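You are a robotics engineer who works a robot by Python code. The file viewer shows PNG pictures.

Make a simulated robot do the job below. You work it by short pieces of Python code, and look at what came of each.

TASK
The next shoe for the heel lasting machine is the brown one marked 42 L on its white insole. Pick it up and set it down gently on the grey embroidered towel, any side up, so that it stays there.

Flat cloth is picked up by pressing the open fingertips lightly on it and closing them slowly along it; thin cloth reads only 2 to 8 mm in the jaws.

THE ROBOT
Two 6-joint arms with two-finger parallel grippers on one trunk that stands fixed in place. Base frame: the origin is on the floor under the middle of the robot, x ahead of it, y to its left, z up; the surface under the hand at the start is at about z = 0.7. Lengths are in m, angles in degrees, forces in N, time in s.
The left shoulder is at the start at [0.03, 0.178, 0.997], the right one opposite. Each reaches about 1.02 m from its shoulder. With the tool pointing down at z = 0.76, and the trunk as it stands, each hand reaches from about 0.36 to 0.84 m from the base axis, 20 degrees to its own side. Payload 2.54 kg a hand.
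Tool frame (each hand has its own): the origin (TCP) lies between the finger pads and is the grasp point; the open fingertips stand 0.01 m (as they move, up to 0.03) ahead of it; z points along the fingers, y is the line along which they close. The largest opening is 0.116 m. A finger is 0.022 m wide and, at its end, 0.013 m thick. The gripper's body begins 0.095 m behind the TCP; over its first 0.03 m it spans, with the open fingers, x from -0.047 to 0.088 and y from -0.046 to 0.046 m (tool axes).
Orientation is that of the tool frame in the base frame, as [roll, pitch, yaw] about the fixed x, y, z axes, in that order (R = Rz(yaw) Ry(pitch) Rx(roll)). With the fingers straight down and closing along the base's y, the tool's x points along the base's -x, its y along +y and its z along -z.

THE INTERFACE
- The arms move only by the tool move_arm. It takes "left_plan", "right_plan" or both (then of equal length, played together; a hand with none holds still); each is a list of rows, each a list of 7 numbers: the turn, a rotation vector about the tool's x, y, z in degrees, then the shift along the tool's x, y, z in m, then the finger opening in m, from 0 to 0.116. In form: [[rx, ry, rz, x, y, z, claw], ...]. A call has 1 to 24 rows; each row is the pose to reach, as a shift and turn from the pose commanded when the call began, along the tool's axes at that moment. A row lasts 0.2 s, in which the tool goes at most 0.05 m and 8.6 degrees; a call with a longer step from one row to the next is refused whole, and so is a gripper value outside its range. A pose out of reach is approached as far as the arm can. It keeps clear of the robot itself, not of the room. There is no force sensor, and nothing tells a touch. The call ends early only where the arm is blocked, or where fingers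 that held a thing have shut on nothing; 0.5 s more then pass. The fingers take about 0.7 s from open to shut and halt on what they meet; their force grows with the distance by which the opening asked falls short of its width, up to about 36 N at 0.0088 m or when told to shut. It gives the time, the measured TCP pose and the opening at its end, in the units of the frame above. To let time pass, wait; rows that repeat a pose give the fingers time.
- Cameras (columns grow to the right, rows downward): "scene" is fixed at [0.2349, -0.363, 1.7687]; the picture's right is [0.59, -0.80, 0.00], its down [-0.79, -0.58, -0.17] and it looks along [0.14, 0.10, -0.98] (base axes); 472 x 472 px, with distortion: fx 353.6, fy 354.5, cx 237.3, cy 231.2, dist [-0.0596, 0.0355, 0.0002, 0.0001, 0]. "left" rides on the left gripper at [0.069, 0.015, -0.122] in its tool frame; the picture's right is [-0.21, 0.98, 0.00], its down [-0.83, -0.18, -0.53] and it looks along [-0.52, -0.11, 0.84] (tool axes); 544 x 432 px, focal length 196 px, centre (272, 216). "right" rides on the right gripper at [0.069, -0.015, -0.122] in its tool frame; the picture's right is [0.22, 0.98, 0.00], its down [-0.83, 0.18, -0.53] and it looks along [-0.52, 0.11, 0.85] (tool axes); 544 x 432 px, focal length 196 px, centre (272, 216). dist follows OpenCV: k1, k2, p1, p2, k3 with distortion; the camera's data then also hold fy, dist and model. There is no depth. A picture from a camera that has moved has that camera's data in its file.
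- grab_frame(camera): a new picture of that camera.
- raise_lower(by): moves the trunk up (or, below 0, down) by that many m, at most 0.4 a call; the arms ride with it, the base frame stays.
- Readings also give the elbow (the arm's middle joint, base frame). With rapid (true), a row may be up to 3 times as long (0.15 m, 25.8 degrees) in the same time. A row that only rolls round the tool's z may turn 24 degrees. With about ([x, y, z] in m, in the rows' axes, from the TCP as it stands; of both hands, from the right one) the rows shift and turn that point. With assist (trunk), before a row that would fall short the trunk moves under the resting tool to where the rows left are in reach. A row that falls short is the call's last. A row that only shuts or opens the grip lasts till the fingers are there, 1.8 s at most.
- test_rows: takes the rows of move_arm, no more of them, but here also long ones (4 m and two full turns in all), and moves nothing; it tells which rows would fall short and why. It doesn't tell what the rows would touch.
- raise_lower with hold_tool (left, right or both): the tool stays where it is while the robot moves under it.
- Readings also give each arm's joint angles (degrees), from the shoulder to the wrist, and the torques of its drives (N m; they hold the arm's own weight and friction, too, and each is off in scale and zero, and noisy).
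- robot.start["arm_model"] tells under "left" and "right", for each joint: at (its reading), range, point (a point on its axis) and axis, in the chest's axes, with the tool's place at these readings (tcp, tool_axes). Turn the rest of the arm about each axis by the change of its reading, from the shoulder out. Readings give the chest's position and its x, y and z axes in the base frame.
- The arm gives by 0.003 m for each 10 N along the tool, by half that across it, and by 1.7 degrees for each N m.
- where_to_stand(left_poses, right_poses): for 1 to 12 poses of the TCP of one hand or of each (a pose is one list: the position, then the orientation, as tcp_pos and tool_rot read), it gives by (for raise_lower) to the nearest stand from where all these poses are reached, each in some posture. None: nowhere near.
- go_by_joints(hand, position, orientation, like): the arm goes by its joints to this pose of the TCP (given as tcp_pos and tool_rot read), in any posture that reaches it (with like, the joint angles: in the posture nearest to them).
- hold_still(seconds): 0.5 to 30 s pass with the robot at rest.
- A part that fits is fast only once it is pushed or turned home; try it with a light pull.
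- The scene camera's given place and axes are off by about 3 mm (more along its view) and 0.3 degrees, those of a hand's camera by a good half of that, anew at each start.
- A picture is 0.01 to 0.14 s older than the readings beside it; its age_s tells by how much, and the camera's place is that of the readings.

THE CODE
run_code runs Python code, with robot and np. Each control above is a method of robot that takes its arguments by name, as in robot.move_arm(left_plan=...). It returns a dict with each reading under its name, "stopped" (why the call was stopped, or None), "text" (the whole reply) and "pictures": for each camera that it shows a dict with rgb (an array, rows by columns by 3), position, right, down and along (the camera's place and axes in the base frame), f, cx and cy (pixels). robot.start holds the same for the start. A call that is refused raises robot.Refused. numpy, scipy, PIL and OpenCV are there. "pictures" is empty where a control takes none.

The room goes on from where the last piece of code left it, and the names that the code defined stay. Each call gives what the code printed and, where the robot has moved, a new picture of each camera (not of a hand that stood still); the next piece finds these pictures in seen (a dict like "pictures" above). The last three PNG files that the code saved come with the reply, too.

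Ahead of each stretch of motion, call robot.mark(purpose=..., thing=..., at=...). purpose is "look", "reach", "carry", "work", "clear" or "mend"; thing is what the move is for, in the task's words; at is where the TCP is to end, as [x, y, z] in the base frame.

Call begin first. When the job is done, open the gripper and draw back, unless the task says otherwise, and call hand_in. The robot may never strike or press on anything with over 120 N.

Request:
begin()

```text
The code runs in /workdir/runs/start0.
clock: 0.0
left_tcp_pos: [0.6117, -0.0579, 0.9563]
left_tool_rot: [179.9, -0.1, -179.9]
left_finger_gap: 0.1159
left_joint angles: [-22.1, 36.1, 0.0, 103.9, 0.0, 89.9, 22.2]
left_joint torques: [0.59, -25.4, 1.07, -12.92, 0.14, 0.21, 0.11]
left_elbow: [0.2233, 0.101, 1.2849]
right_tcp_pos: [0.3287, -0.4317, 0.9568]
right_tool_rot: [179.9, -0.1, 180.0]
right_finger_gap: 0.1165
right_joint angles: [40.6, -0.5, 0.0, 116.4, 0.0, 89.9, -40.6]
right_joint torques: [0.49, -9.83, -0.51, -15.49, -0.05, 0.09, -0.01]
right_elbow: [0.0302, -0.1762, 1.3519]
trunk travel left (down, up): [-0.045, 0.495]
chest position: [0.002, -0.0006, 0.9953]
chest axes: [[1.0, 0.0004, -0.0025], [-0.0004, 1.0, 0.0012], [0.0025, -0.0012, 1.0]]
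at 0 s; pictures: scene, right, left
```

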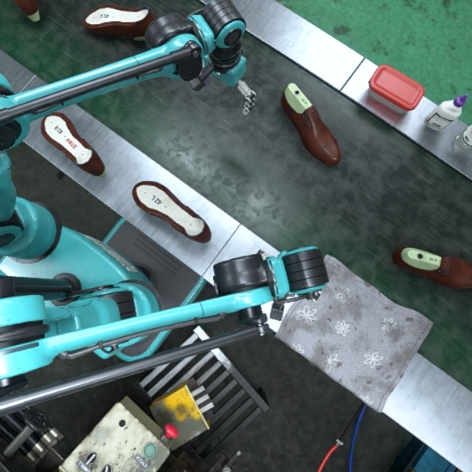

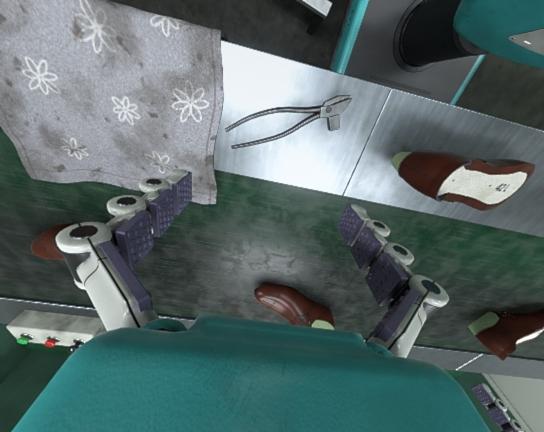

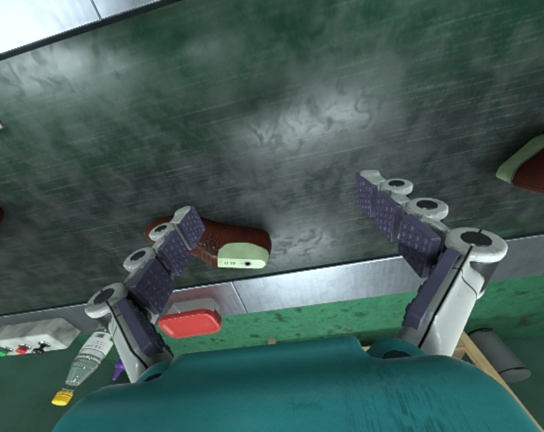

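```python
from PIL import Image
import cv2
print(robot.start.keys())
P=robot.start['pictures']
for k,v in P.items():
    print(k,{a:(b if a!='rgb' else b.shape) for a,b in v.items()})
s=P['scene']['rgb']
Image.fromarray(s).resize((1416,1416),Image.LANCZOS).save('s.png')
Image.fromarray(s[90:260,20:240]).resize((1320,1020),Image.LANCZOS).save('s2.png')
Image.fromarray(P['right']['rgb'][110:250,370:544]).resize((174*7,140*7),Image.LANCZOS).save('r.png')
print(robot.start['arm_model'])
```

```text
dict_keys(['stopped', 'text', 'clock', 'left_tcp_pos', 'left_tool_rot', 'left_finger_gap', 'left_joint angles', 'left_joint torques', 'left_elbow', 'right_tcp_pos', 'right_tool_rot', 'right_finger_gap', 'right_joint angles', 'right_joint torques', 'right_elbow', 'trunk travel left (down, up)', 'chest position', 'chest axes', 'pictures', 'arm_model'])
scene {'position': array([ 0.2349, -0.363 ,  1.7687]), 'right': array([ 0.5937, -0.8047,  0.    ]), 'down': array([-0.7924, -0.5846, -0.1743]), 'along': array([ 0.1403,  0.1035, -0.9847]), 'f': 353.6, 'cx': 237.3, 'cy': 231.2, 'fy': 354.5, 'dist': array([-0.0596,  0.0355,  0.0002,  0.0001,  0.    ]), 'model': 'radial', 'age_s': 0.021, 'rgb': (472, 472, 3)}
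right {'position': array([ 0.26  , -0.4482,  1.0792]), 'right': array([-0.2151,  0.9766,  0.0017]), 'down': array([0.8259, 0.181 , 0.5339]), 'along': array([ 0.5211,  0.1163, -0.8456]), 'f': 196.5, 'cx': 272.0, 'cy': 216.0, 'age_s': 0.048, 'rgb': (432, 544, 3)}
left {'position': array([ 0.5418, -0.0443,  1.0776]), 'right': array([ 0.2142,  0.9768, -0.001 ]), 'down': array([ 0.8266, -0.1807,  0.533 ]), 'along': array([ 0.5205, -0.115 , -0.8461]), 'f': 196.5, 'cx': 272.0, 'cy': 216.0, 'age_s': 0.037, 'rgb': (432, 544, 3)}
{'left': {'at': [-22.13, 36.08, 0.0, 103.94, -0.02, 89.91, 22.16], 'range': [[-129.0, 129.0], [-52.0, 84.0], [0.0, 0.0], [28.0, 167.0], [-164.0, 164.0], [-115.0, 115.0], [-172.0, 172.0]], 'point': [[0.0279, 0.1792, -0.1626], [0.0275, 0.1794, 0.0012], [0.0852, 0.1559, 0.0871], [0.2197, 0.1013, 0.2875], [0.5133, -0.0182, 0.2098], [0.6059, -0.0559, 0.2101], [0.6062, -0.056, 0.1451]], 'axis': [[-0.0025, 0.0012, 1.0], [0.0, 0.0, 0.0], [0.0, 0.0, 0.0], [0.0, 0.0, 0.0], [-0.9263, 0.3768, -0.0028], [0.3768, 0.9263, 0.0002], [-0.0041, 0.0015, 1.0]], 'slides': [False, False, False, False, False, False, False], 'tcp': [0.607, -0.0562, -0.0349], 'tool_axes': [[-1.0, -0.0004, -0.0041], [-0.0004, 1.0, -0.0015], [0.0041, -0.0015, -1.0]]}, 'right': {'at': [40.56, -0.5, 0.0, 116.4, 0.04, 89.92, -40.59], 'range': [[-129.0, 129.0], [-52.0, 84.0], [0.0, 0.0], [28.0, 167.0], [-164.0, 164.0], [-115.0, 115.0], [-172.0, 172.0]], 'point': [[0.0279, -0.1771, -0.1621], [0.0275, -0.1769, 0.0016], [0.0265, -0.1762, 0.1077], [0.0243, -0.1744, 0.3552], [0.2467, -0.3647, 0.2108], [0.3227, -0.4298, 0.2111], [0.3229, -0.4299, 0.1461]], 'axis': [[0.0025, -0.0012, -1.0], [0.0, 0.0, 0.0], [0.0, 0.0, 0.0], [0.0, 0.0, 0.0], [0.7597, -0.6503, 0.0027], [0.6503, 0.7597, 0.0014], [0.004, -0.0015,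 -1.0]], 'slides': [False, False, False, False, False, False, False], 'tcp': [0.3237, -0.4302, -0.0339], 'tool_axes': [[-1.0, -0.0004, -0.004], [-0.0004, 1.0, -0.0015], [0.004, -0.0015, -1.0]]}}
at 0 s; pictures: s.png, s2.png, r.png
```

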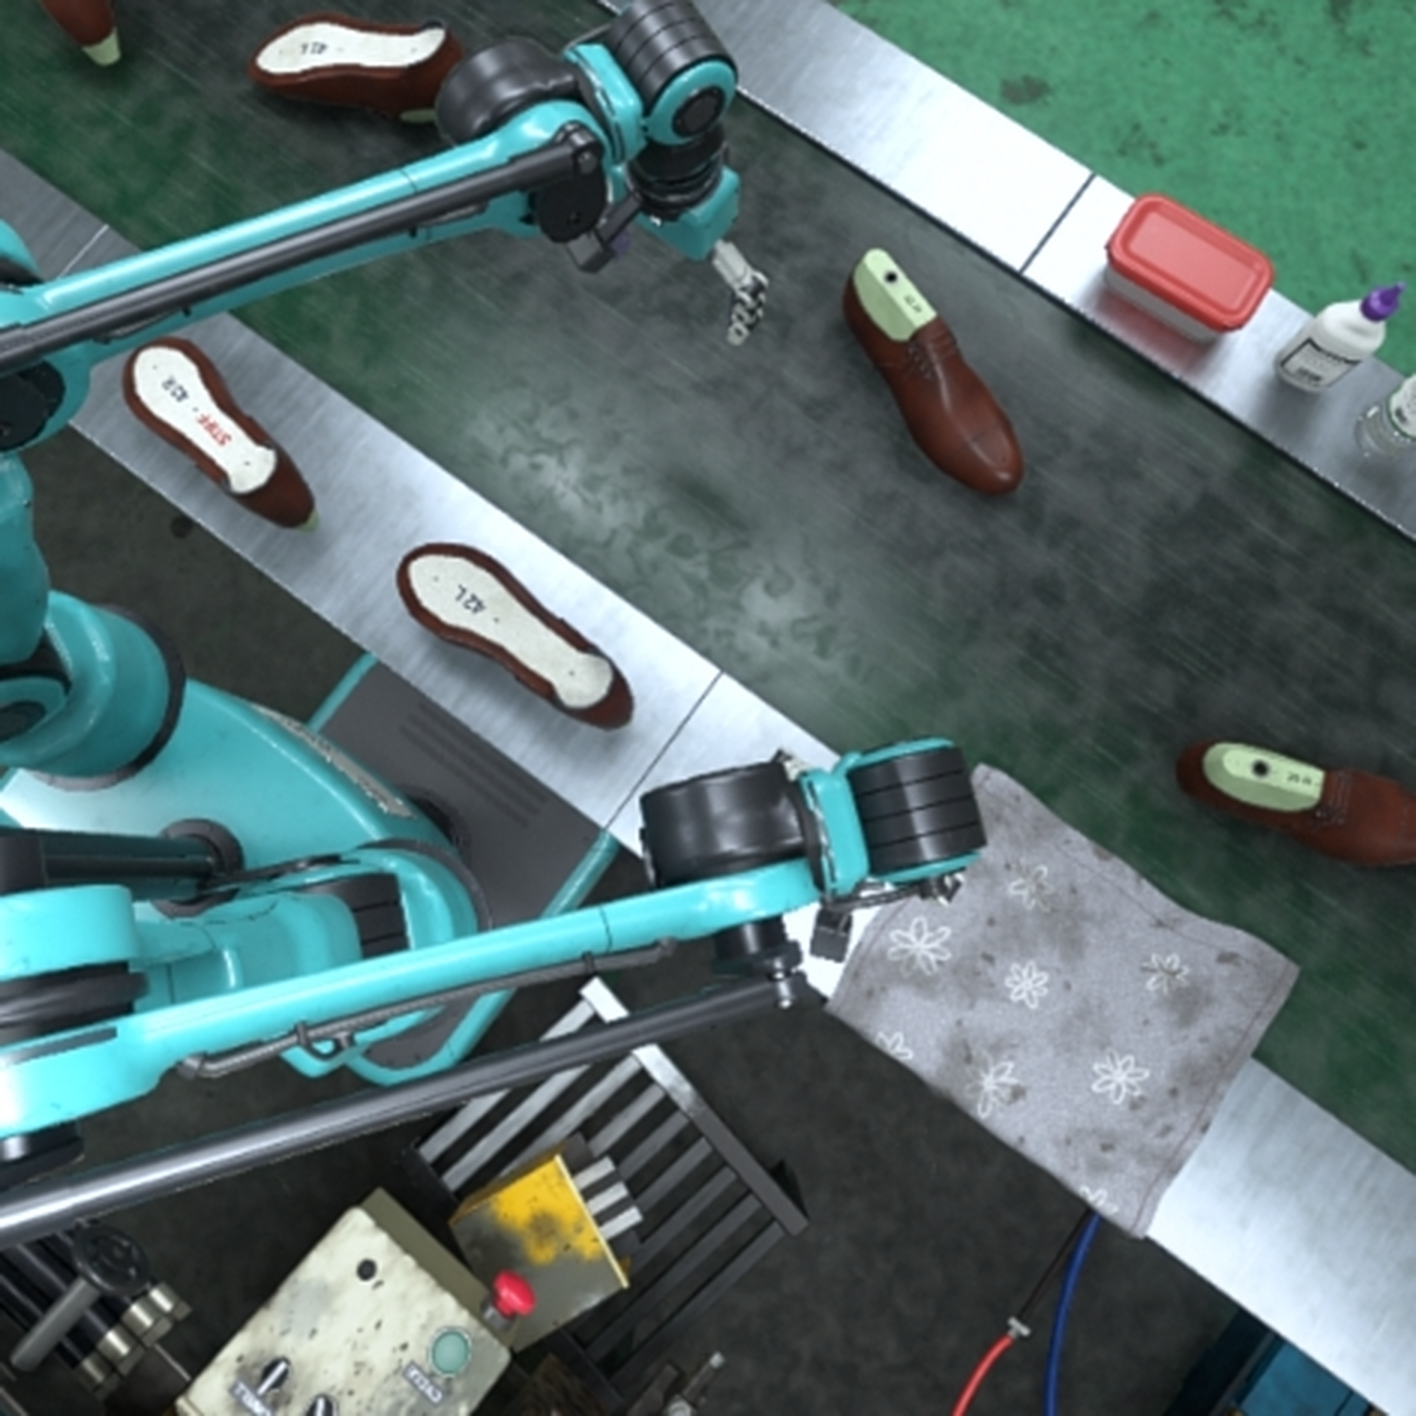

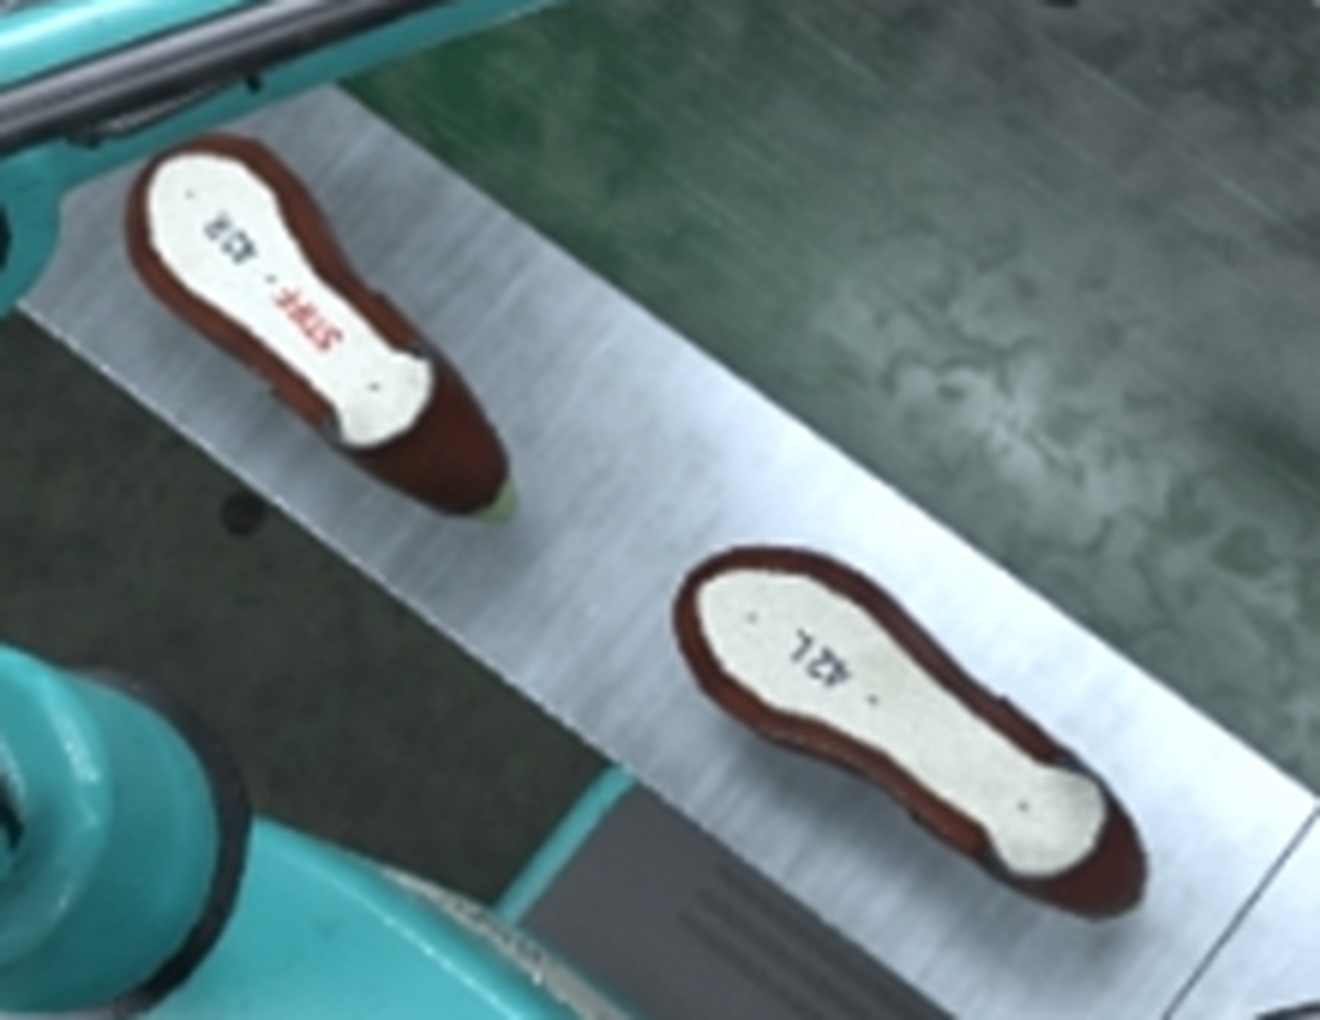

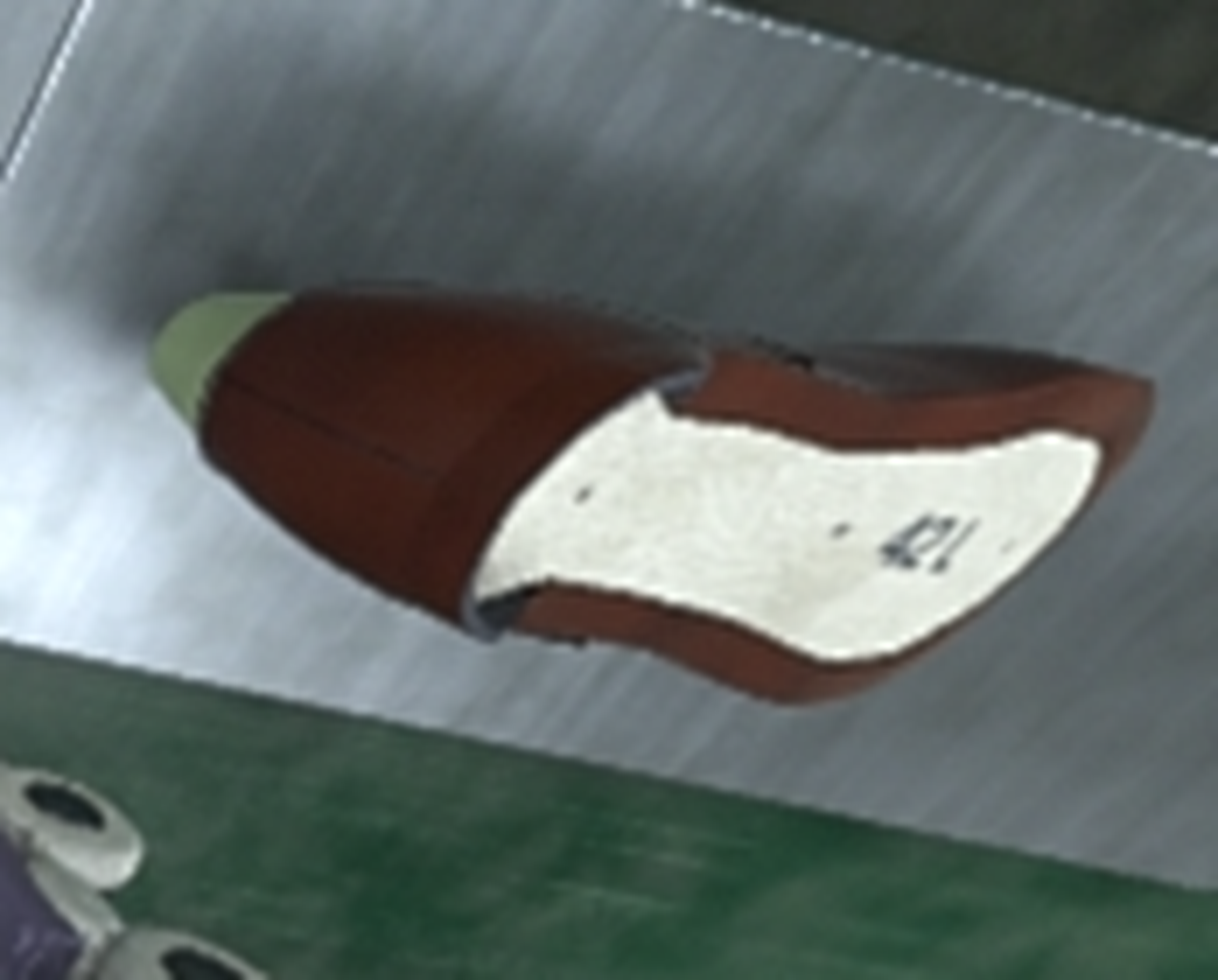

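```python
def ray(c,u,v):
    fy=c.get('fy',c['f'])
    if c.get('dist') is not None:
        K=np.array([[c['f'],0,c['cx']],[0,fy,c['cy']],[0,0,1]])
        x,y=cv2.undistortPoints(np.array([[[u,v]]],float),K,np.array(c['dist']))[0,0]
    else:
        x,y=(u-c['cx'])/c['f'],(v-c['cy'])/fy
    d=x*np.array(c['right'])+y*np.array(c['down'])+np.array(c['along'])
    return np.array(c['position']),d/np.linalg.norm(d)
def onz(c,u,v,z):
    o,d=ray(c,u,v); return o+d*(z-o[2])/d[2]
def tri(*obs):
    A=np.zeros((3,3));b=np.zeros(3);R=[]
    for c,u,v in obs:
        o,d=ray(c,u,v);M=np.eye(3)-np.outer(d,d);A+=M;b+=M@o;R.append((o,M))
    p=np.linalg.solve(A,b)
    return p,[round(float(np.linalg.norm(M@(p-o))),4) for o,M in R]
def proj(c,p):
    q=np.array(p)-c['position'];x,y,z=q@c['right'],q@c['down'],q@c['along'];x/=z;y/=z
    if c.get('dist') is not None:
        k1,k2,p1,p2,k3=c['dist'];r2=x*x+y*y;s=1+k1*r2+k2*r2*r2
        x,y=x*s+2*p1*x*y+p2*(r2+2*x*x),y*s+p1*(r2+2*y*y)+2*p2*x*y
    return np.array([c['cx']+c['f']*x,c['cy']+c.get('fy',c['f'])*y])
np.set_printoptions(precision=4,suppress=True)
S=P['scene'];Rc=P['right'];Lc=P['left']
def s2(u,v): return (S,20+(u+.5)/6-.5,90+(v+.5)/6-.5)
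def r2(u,v): return (Rc,370+(u+.5)/7-.5,110+(v+.5)/7-.5)
print('heel nail',tri(s2(1023,805),r2(584,494)))
print('mid nail',tri(s2(872,700),r2(841,530)))
print('toe nail',tri(s2(751,617),r2(1008,547)))
print('seam far',tri((S,720/3,672/3),(Rc,344,195)))
print('seam near',tri((S,606/3,828/3),(Rc,391,89)))
print('towel corner',tri((S,982/3,765/3),(Rc,216,204)))
print('towel corner2',tri((S,1299/3,967/3),(Rc,31,179)))
print('flower',tri((S,919/3,944/3),(Rc,190,104)))
print('flower',tri((S,1026/3,985/3),(Rc,125,109)))
print('flower',tri((S,1119/3,1077/3),(Rc,40,75)))
print('flower',tri((S,1165/3,972/3),(Rc,75,148)))
print('flower',tri((S,1031/3,886/3),(Rc,160,162)))
print('flower',tri((S,994/3,1083/3),(Rc,94,32)))
fr=[robot.grab_frame(camera='scene') for i in range(6)]
print([f['clock'] for f in fr if 'clock' in f])
av=np.mean([f['pictures']['scene']['rgb'] for f in fr],0).astype(np.uint8)
Image.fromarray(av[0:60,70:170]).rotate(180).resize((1200,720),Image.BICUBIC).save('a.png')
Image.fromarray(av).resize((1416,1416),Image.LANCZOS).save('s.png')
Image.fromarray(Rc['rgb']).resize((544*3,432*3),Image.LANCZOS).save('r.png')
```

```text
heel nail (array([ 0.3136, -0.1386,  0.7826]), [0.0007, 0.0007])
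mid nail (array([ 0.313 , -0.0402,  0.7559]), [0.0006, 0.0006])
toe nail (array([0.3123, 0.0465, 0.7265]), [0.0005, 0.0005])
seam far (array([ 0.4169, -0.2424,  0.6734]), [0.0027, 0.0027])
seam near (array([ 0.2121, -0.2431,  0.667 ]), [0.0017, 0.0017])
towel corner (array([ 0.4907, -0.5191,  0.6987]), [0.004, 0.004])
towel corner2 (array([ 0.5073, -0.8809,  0.7102]), [0.0028, 0.0028])
flower (array([ 0.299 , -0.5495,  0.781 ]), [0.0028, 0.0028])
flower (array([ 0.3315, -0.6614,  0.7381]), [0.0019, 0.0019])
flower (array([ 0.3145, -0.7853,  0.7234]), [0.0018, 0.0018])
flower (array([ 0.4228, -0.7734,  0.7146]), [0.0039, 0.0039])
flower (array([ 0.4122, -0.6198,  0.7244]), [0.0048, 0.0048])
flower (array([ 0.2434, -0.6876,  0.7349]), [0.002, 0.002])
[]
at 0 s; pictures: a.png, s.png, r.png
```

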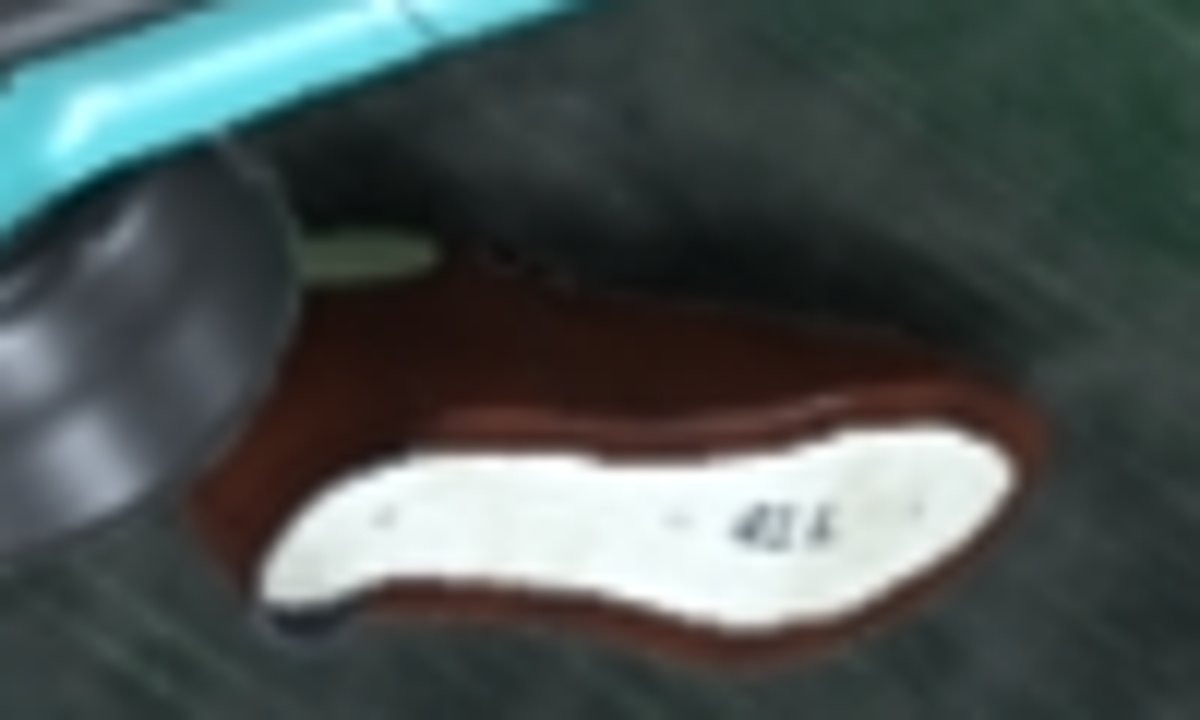

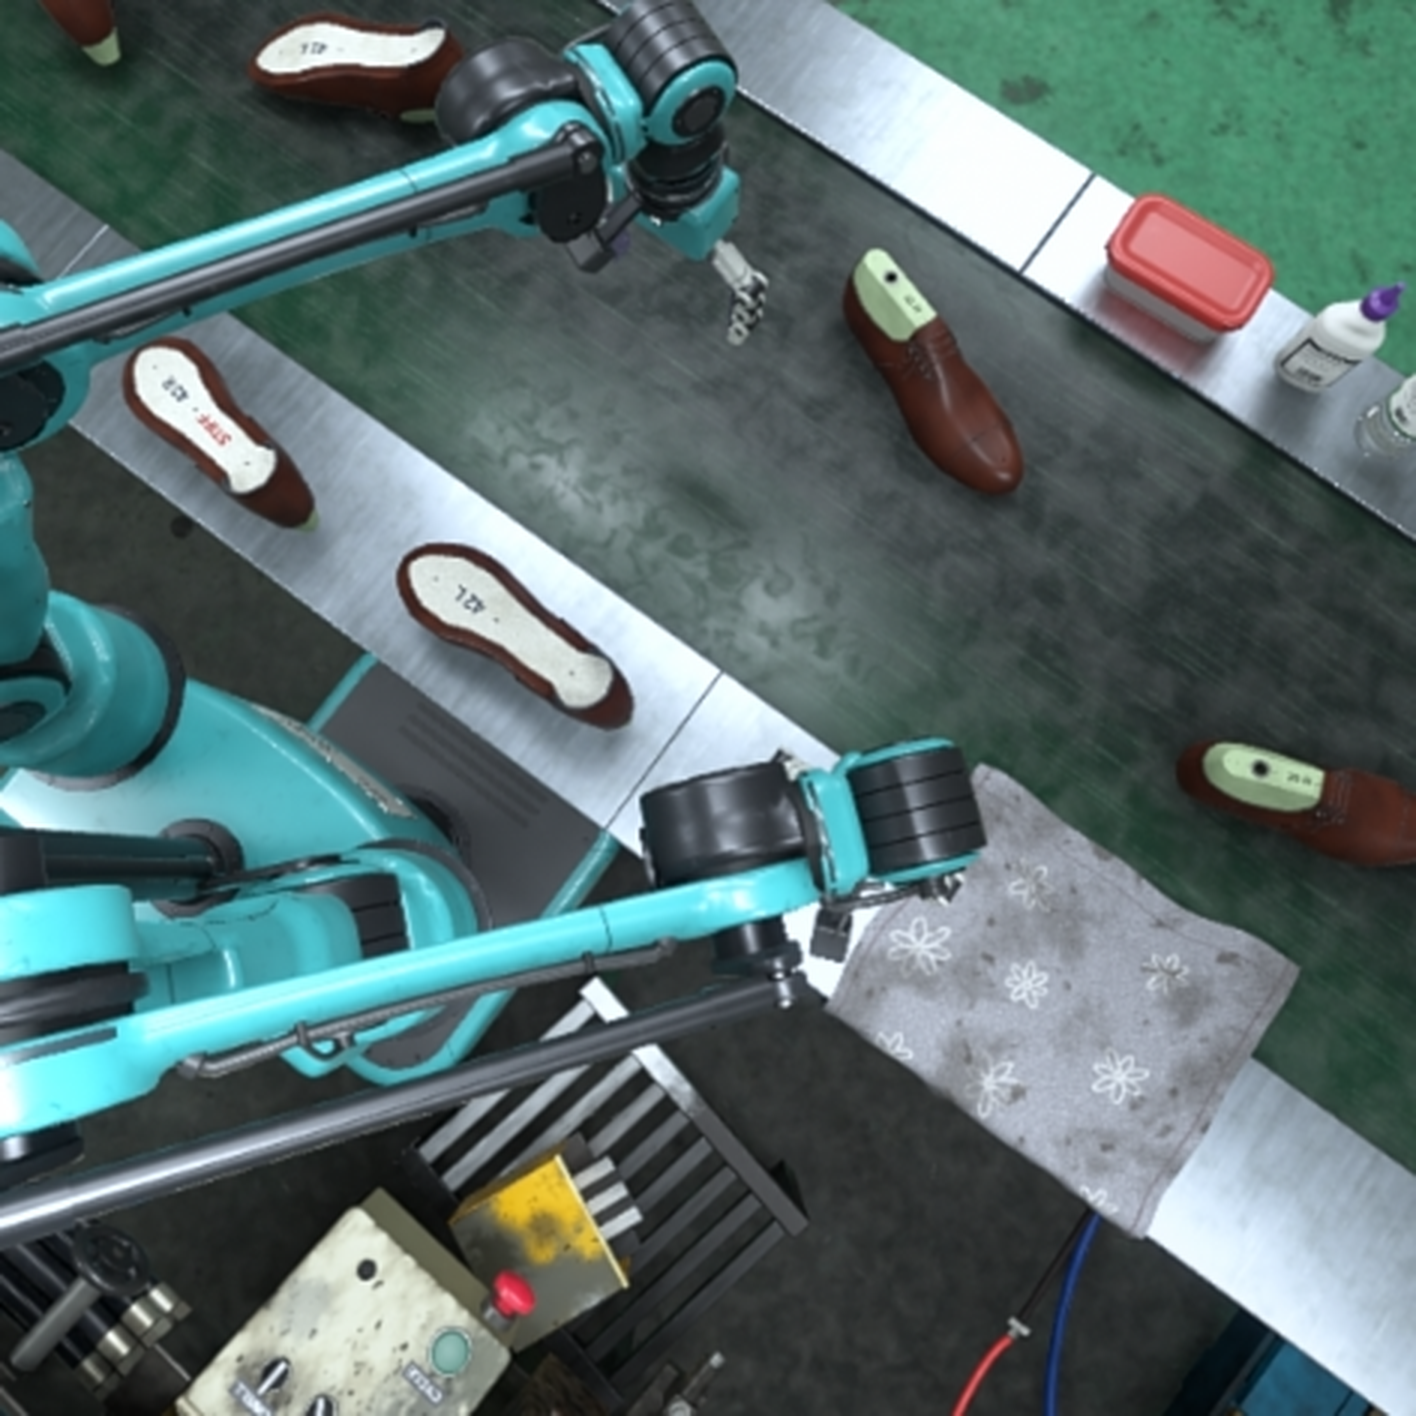

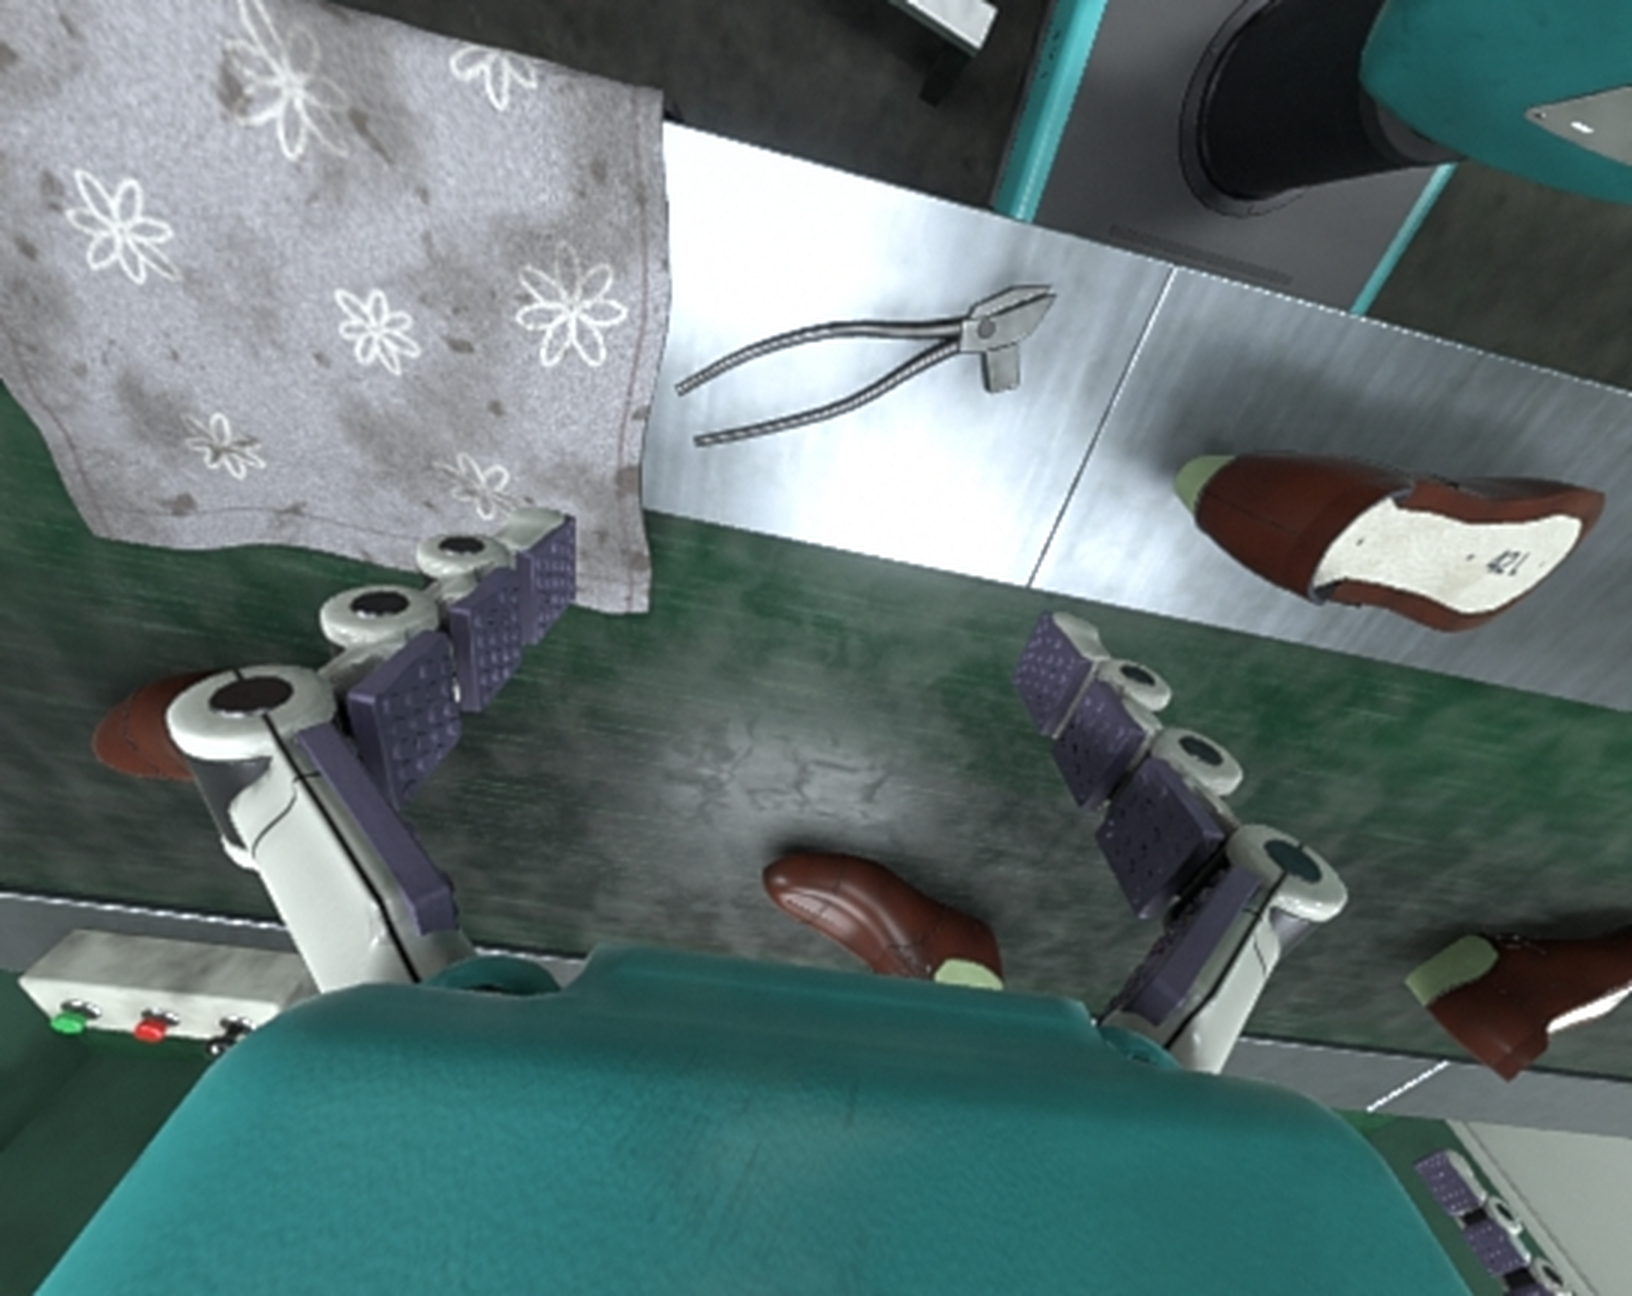

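```python
def crop(c,x0,y0,x1,y1,k,name):
    im=c['rgb'] if isinstance(c,dict) else c
    Image.fromarray(im[y0:y1,x0:x1]).resize(((x1-x0)*k,(y1-y0)*k),Image.BICUBIC).save(name)
Image.fromarray(Lc['rgb']).resize((544*3,432*3),Image.LANCZOS).save('l.png')
def tile(lst,name,k=12,r=20):
    T=[]
    for c,u,v in lst:
        im=np.pad(c['rgb'],((r,r),(r,r),(0,0)))
        ui,vi=int(round(u)),int(round(v))
        t=cv2.resize(im[vi:vi+2*r+1,ui:ui+2*r+1],None,fx=k,fy=k,interpolation=cv2.INTER_CUBIC)
        cv2.drawMarker(t,(int((r+u-ui+.5)*k),int((r+v-vi+.5)*k)),(255,0,0),cv2.MARKER_CROSS,14,1)
        T.append(t)
    Image.fromarray(np.hstack(T)).save(name)
o=[(S,240,223.5),(Rc,343,195),(Lc,100,19)]
tile(o,'t.png')
print(tri(*o),tri(*o[1:]))
for y in (90,-90):
    print(robot.where_to_stand(right_poses=[[0.313,-0.08,0.735,180,0,y],[0.313,-0.08,0.9,180,0,y],[0.33,-0.7,0.74,180,0,y]])['text'])
```

```text
(array([ 0.4093, -0.2533,  0.7045]), [0.0097, 0.0072, 0.0039]) (array([ 0.4077, -0.2596,  0.7021]), [0.001, 0.001])
by: None
by: None
at 0 s; pictures: scene, l.png, t.png
```

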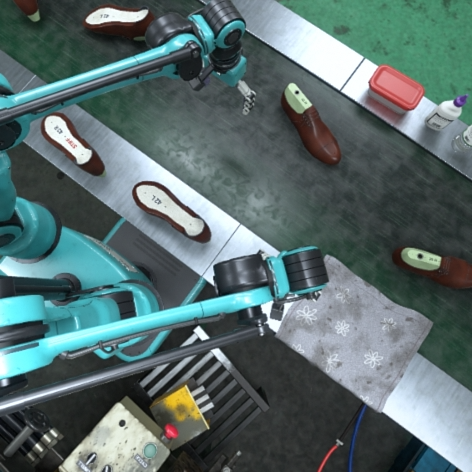

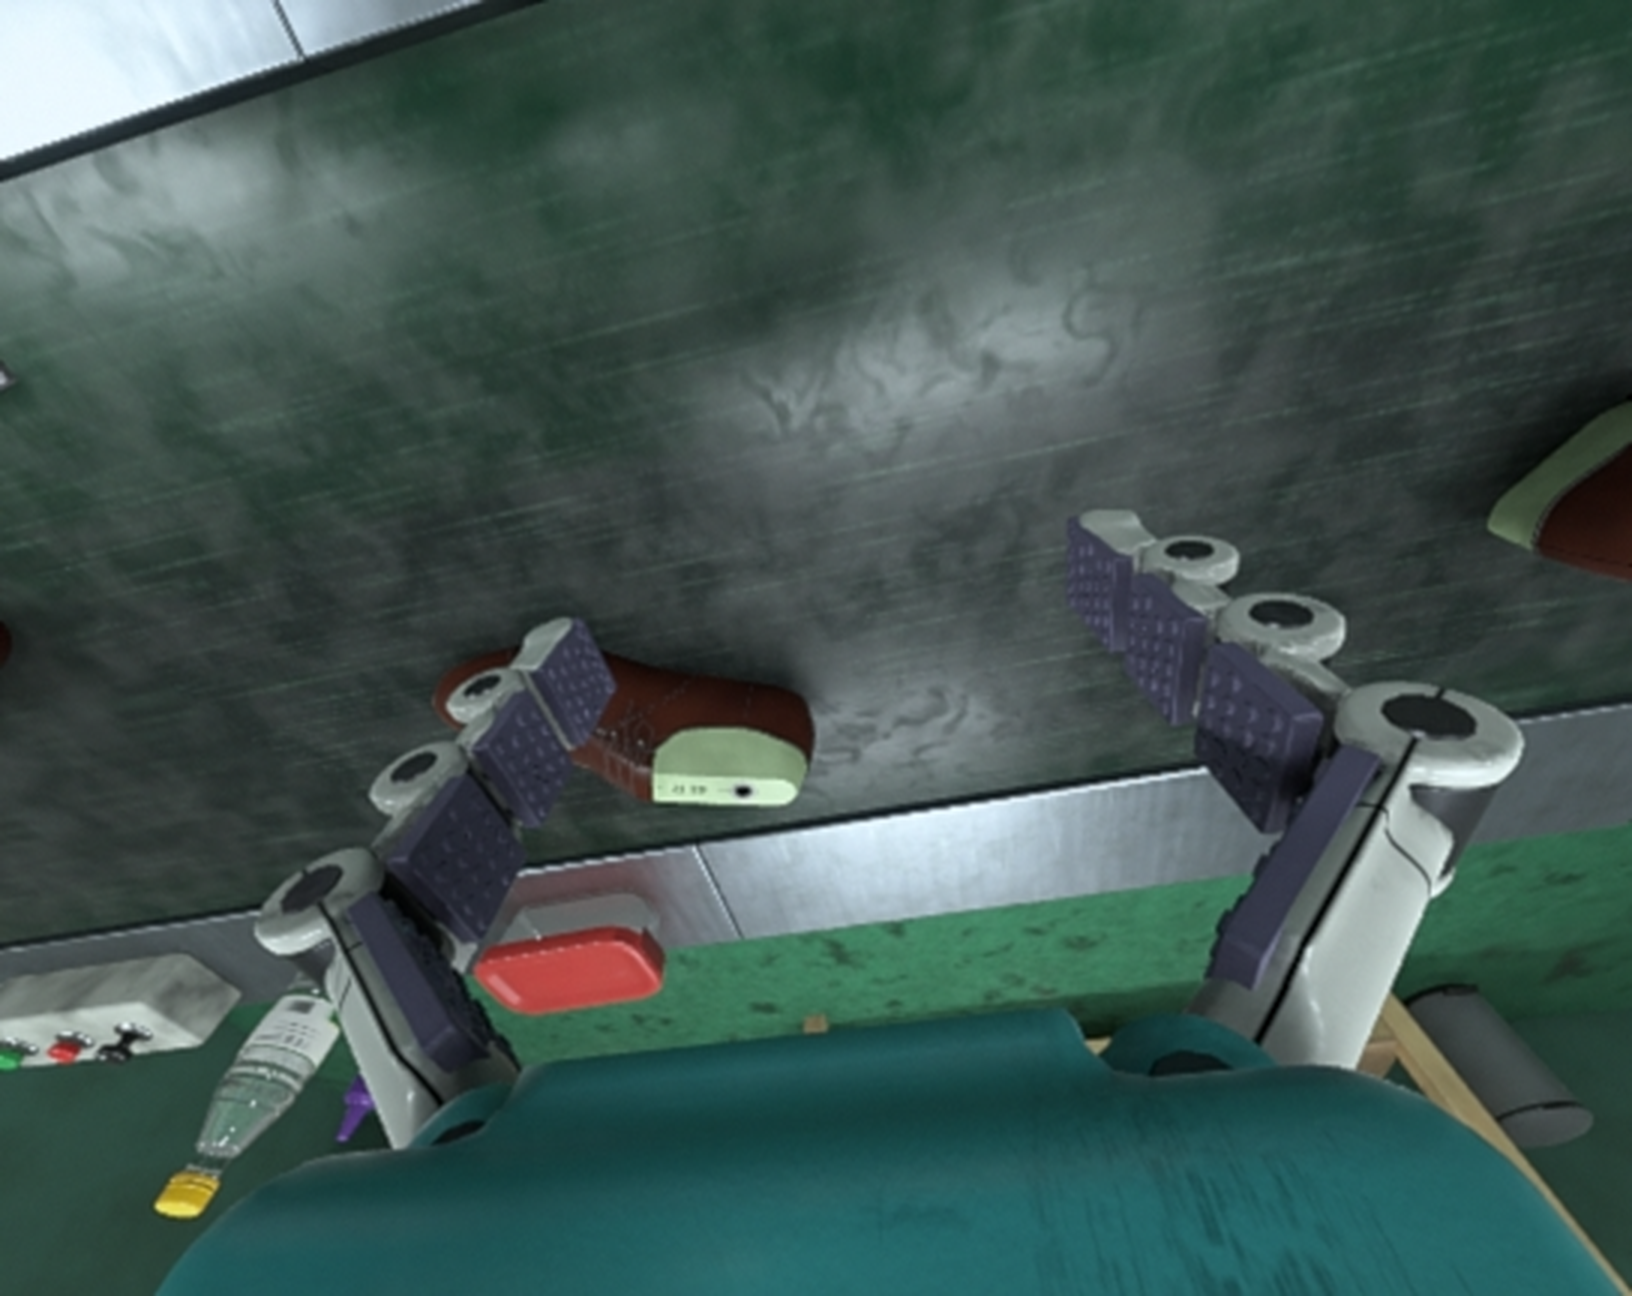

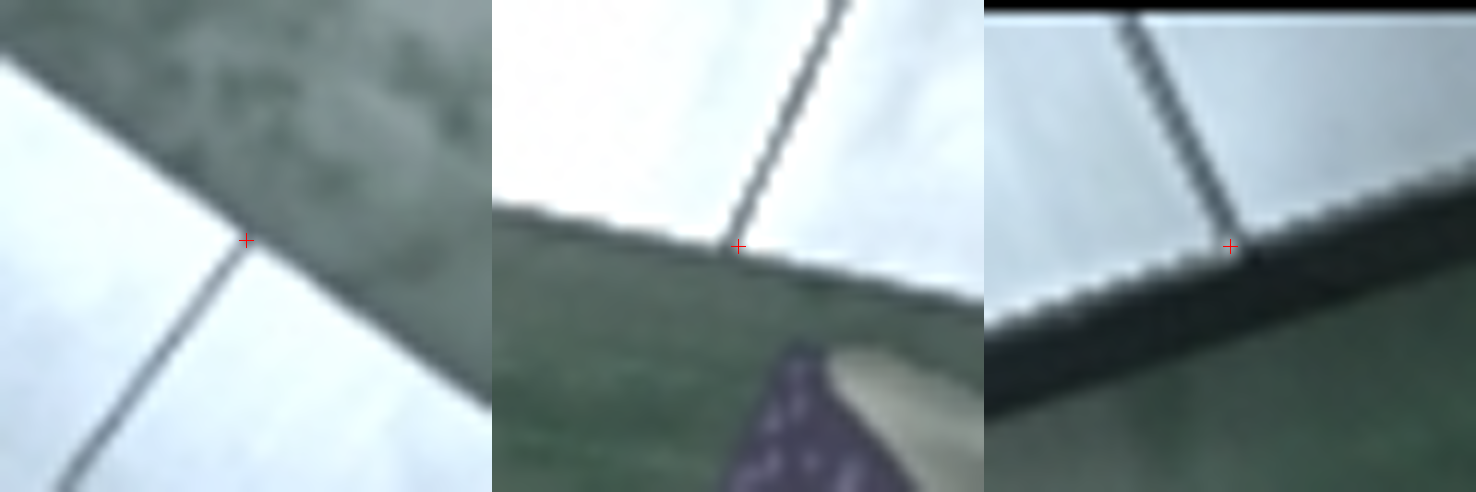

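```python
for y in (90,-90):
  for p in ([0.313,-0.09,0.76],[0.313,-0.09,0.8],[0.313,-0.09,0.85],[0.313,-0.09,0.9],[0.32,-0.7,0.76],[0.32,-0.7,0.9]):
    print(y,p,robot.where_to_stand(right_poses=[p+[180,0,y]])['text'])
o=[(S,297,91.5),(Lc,247.3,263.3),(S,340.5,90.5),(Lc,231,281.5)]
tile(o,'t.png',k=9)
o=[(S,364,57.5),(Lc,247,312.5),(S,201.7,275.5),(Rc,391,89)]
tile(o,'t2.png',k=9)
```

```text
90 [0.313, -0.09, 0.76] by: None
90 [0.313, -0.09, 0.8] by: 0.0
90 [0.313, -0.09, 0.85] by: 0.0
90 [0.313, -0.09, 0.9] by: 0.0
90 [0.32, -0.7, 0.76] by: 0.0
90 [0.32, -0.7, 0.9] by: 0.0
-90 [0.313, -0.09, 0.76] by: None
-90 [0.313, -0.09, 0.8] by: 0.0
-90 [0.313, -0.09, 0.85] by: 0.0
-90 [0.313, -0.09, 0.9] by: 0.0
-90 [0.32, -0.7, 0.76] by: 0.0
-90 [0.32, -0.7, 0.9] by: 0.0
at 0 s; pictures: scene, t.png, t2.png
```

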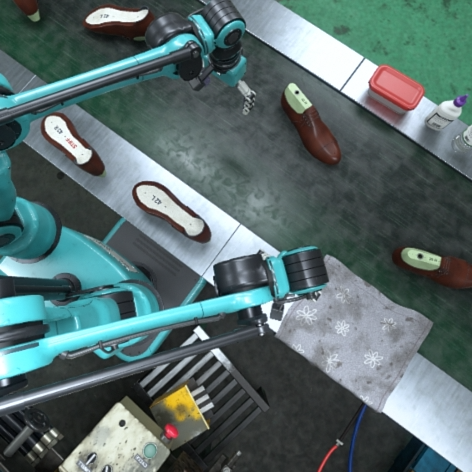

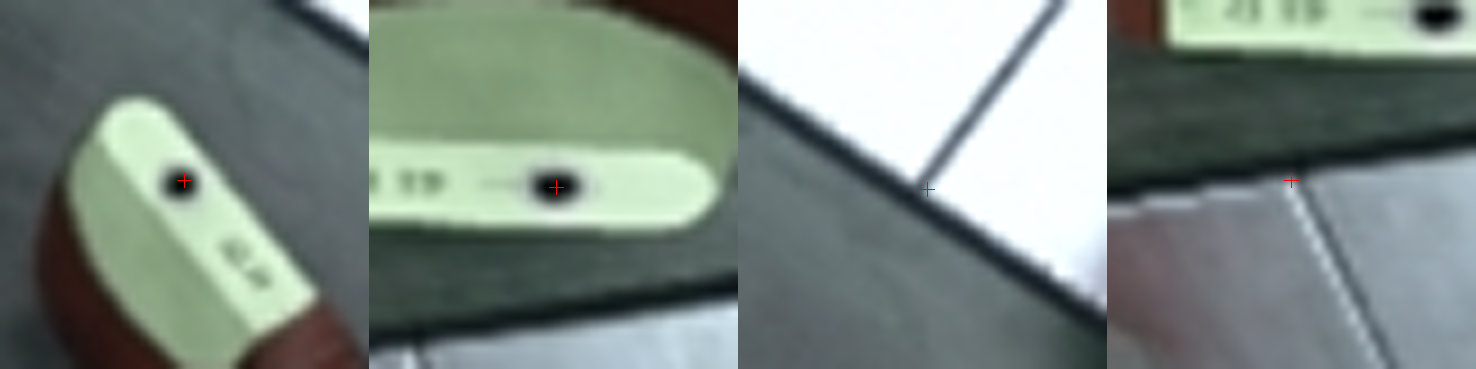

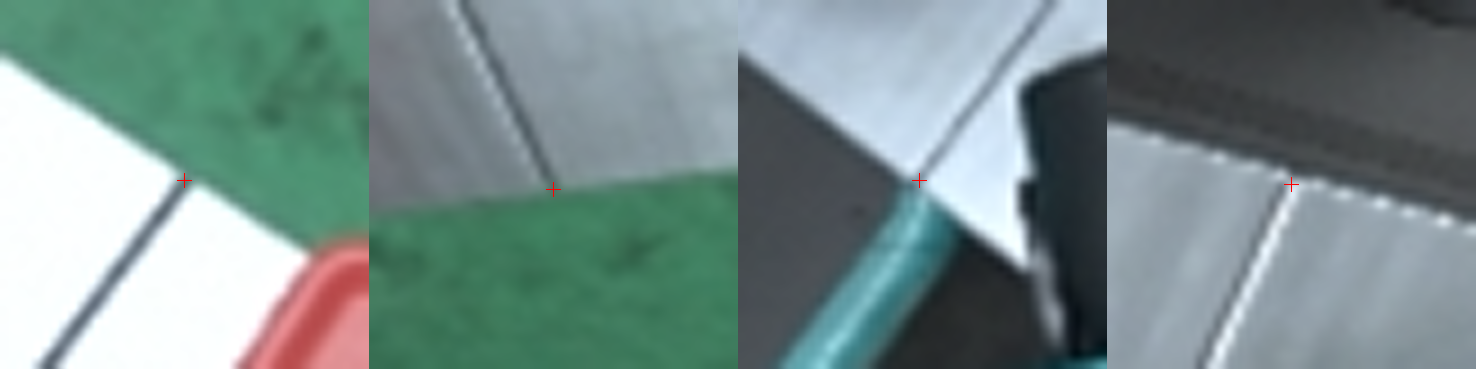

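```python
from scipy.optimize import least_squares
from scipy.spatial.transform import Rotation as Rot, Slerp
cams={'S':S,'R':Rc,'L':Lc}
def adj(c,d):
    Rm=Rot.from_rotvec(d[3:]).as_matrix(); n=dict(c)
    n['position']=c['position']+d[:3]
    for k in('right','down','along'): n[k]=Rm@c[k]
    return n
t3=lambda u,v:((u+.5)/3-.5,(v+.5)/3-.5)
pts={'seamfar':{'S':(239.7,223.3),'R':(342.3,195),'L':(101,19.3)},
 'seamnear':{'S':(201.5,275.3),'R':(390.7,88.7)},
 'fs1':{'S':(339.8,90.3),'L':(231.8,281.3)},
 'fs2':{'S':(364.5,57.7),'L':(246.7,312.3)},
 'hole':{'S':(296.6,91.9),'L':(247.2,263.2)},
 'heel':{'S':s2(1023,805)[1:],'R':r2(584,494)[1:]},
 'mid':{'S':s2(872,700)[1:],'R':r2(841,530)[1:]},
 'toe':{'S':s2(751,617)[1:],'R':r2(1008,547)[1:]},
 'f1':{'S':t3(919,944),'R':t3(571,313)},
 'f2':{'S':t3(1026,985),'R':t3(376,328)},
 'f3':{'S':t3(1119,1077),'R':t3(120,227)},
 'f4':{'S':t3(994,1083),'R':t3(285,92)},
 'f5':{'S':t3(1165,972),'R':t3(224,446)},
 'f6':{'S':t3(1031,886),'R':t3(478,486)},
 'c1':{'S':t3(981,763),'R':t3(649,612)},
 'c2':{'S':t3(1299,967),'R':t3(95,536)},
}
names=list(pts)
X0=np.concatenate([np.zeros(18)]+[tri(*[(cams[k],*uv) for k,uv in pts[n].items()])[0] for n in names]+[[0.7]])
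def res(x):
    cs={k:adj(cams[k],x[6*i:6*i+6]) for i,k in enumerate('SRL')}
    r=[]
    for i,k in enumerate('SRL'):
        f=1 if k=='S' else .6
        r+=list(x[6*i:6*i+3]/(np.array([.003,.003,.005])*f))+list(x[6*i+3:6*i+6]/np.radians(.3*f))
    for j,n in enumerate(names):
        p=x[18+3*j:21+3*j]
        for k,uv in pts[n].items(): r+=list((proj(cs[k],p)-uv)/.5)
        if n in('seamfar','seamnear'): r.append((p[2]-x[-1])/.0005)
        if n in('f1','f2','f3','f4'): r.append((p[2]-x[-1]-.004)/.003)
    return np.array(r)
so=least_squares(res,X0);x=so.x
print(so.cost,'ledge',x[-1])
for i,k in enumerate('SRL'): print(k,x[6*i:6*i+3],np.degrees(x[6*i+3:6*i+6]))
for j,n in enumerate(names): print(n,x[18+3*j:21+3*j])
Sa,Ra,La=[adj(cams[k],x[6*i:6*i+6]) for i,k in enumerate('SRL')]
def ortho(c,z,x0,x1,y0,y1,ppm,name,img=None,step=.02):
    xs=np.arange(x1,x0,-1/ppm);ys=np.arange(y1,y0,-1/ppm)
    G=np.stack(list(np.meshgrid(xs,ys,indexing='ij'))+[np.zeros((len(xs),len(ys)))],-1)
    G[...,2]=z(G[...,0],G[...,1]) if callable(z) else z
    uv=proj(c,G.reshape(-1,3)).reshape(2,len(xs),len(ys)).astype(np.float32)
    im=cv2.remap(c['rgb'] if img is None else img,uv[0],uv[1],cv2.INTER_CUBIC)
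    for a in np.arange(np.ceil(x0/step)*step,x1,step):
        r=int((x1-a)*ppm);im[r:r+1,::4]=(255,255,0);cv2.putText(im,'%.2f'%a,(0,r),0,.45,(255,0,0))
    for a in np.arange(np.ceil(y0/step)*step,y1,step):
        r=int((y1-a)*ppm);im[::4,r:r+1]=(255,255,0);cv2.putText(im,'%.2f'%a,(r,14),0,.45,(255,0,0))
    Image.fromarray(im).save(name)
PP={n:x[18+3*j:21+3*j] for j,n in enumerate(names)}
zs=lambda X,Y:np.polyval(np.polyfit([PP[n][1] for n in('heel','mid','toe')],[PP[n][2] for n in('heel','mid','toe')],1),Y)
ortho(Sa,zs,.2,.42,-.24,.12,3500,'o1.png',av)
ortho(Sa,x[-1],.15,.55,-.95,-.4,2200,'o2.png',av,.05)
```

```text
7.249895960361136 ledge 0.7002049269617119
S [ 0.     -0.0033 -0.003 ] [-0.5536  0.0901 -0.0257]
R [-0.0009  0.001   0.0024] [0.0411 0.0357 0.0215]
L [ 0.0009  0.0002 -0.0013] [ 0.0319 -0.0816  0.0364]
seamfar [ 0.409  -0.2576  0.7002]
seamnear [ 0.2128 -0.2581  0.7002]
fs1 [ 0.9729 -0.2575  0.695 ]
fs2 [ 1.1276 -0.2579  0.6964]
hole [ 0.8319 -0.1614  0.7769]
heel [ 0.3095 -0.1572  0.8042]
mid [ 0.3092 -0.0616  0.7764]
toe [0.3087 0.0225 0.7472]
f1 [ 0.3048 -0.5759  0.7047]
f2 [ 0.3356 -0.6829  0.7047]
f3 [ 0.3157 -0.8056  0.7038]
f4 [ 0.2406 -0.7091  0.7031]
f5 [ 0.4267 -0.7903  0.6999]
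f6 [ 0.4162 -0.6336  0.7063]
c1 [ 0.4911 -0.5237  0.6963]
c2 [ 0.5131 -0.8997  0.6951]
at 0 s; pictures: o1.png, o2.png
```

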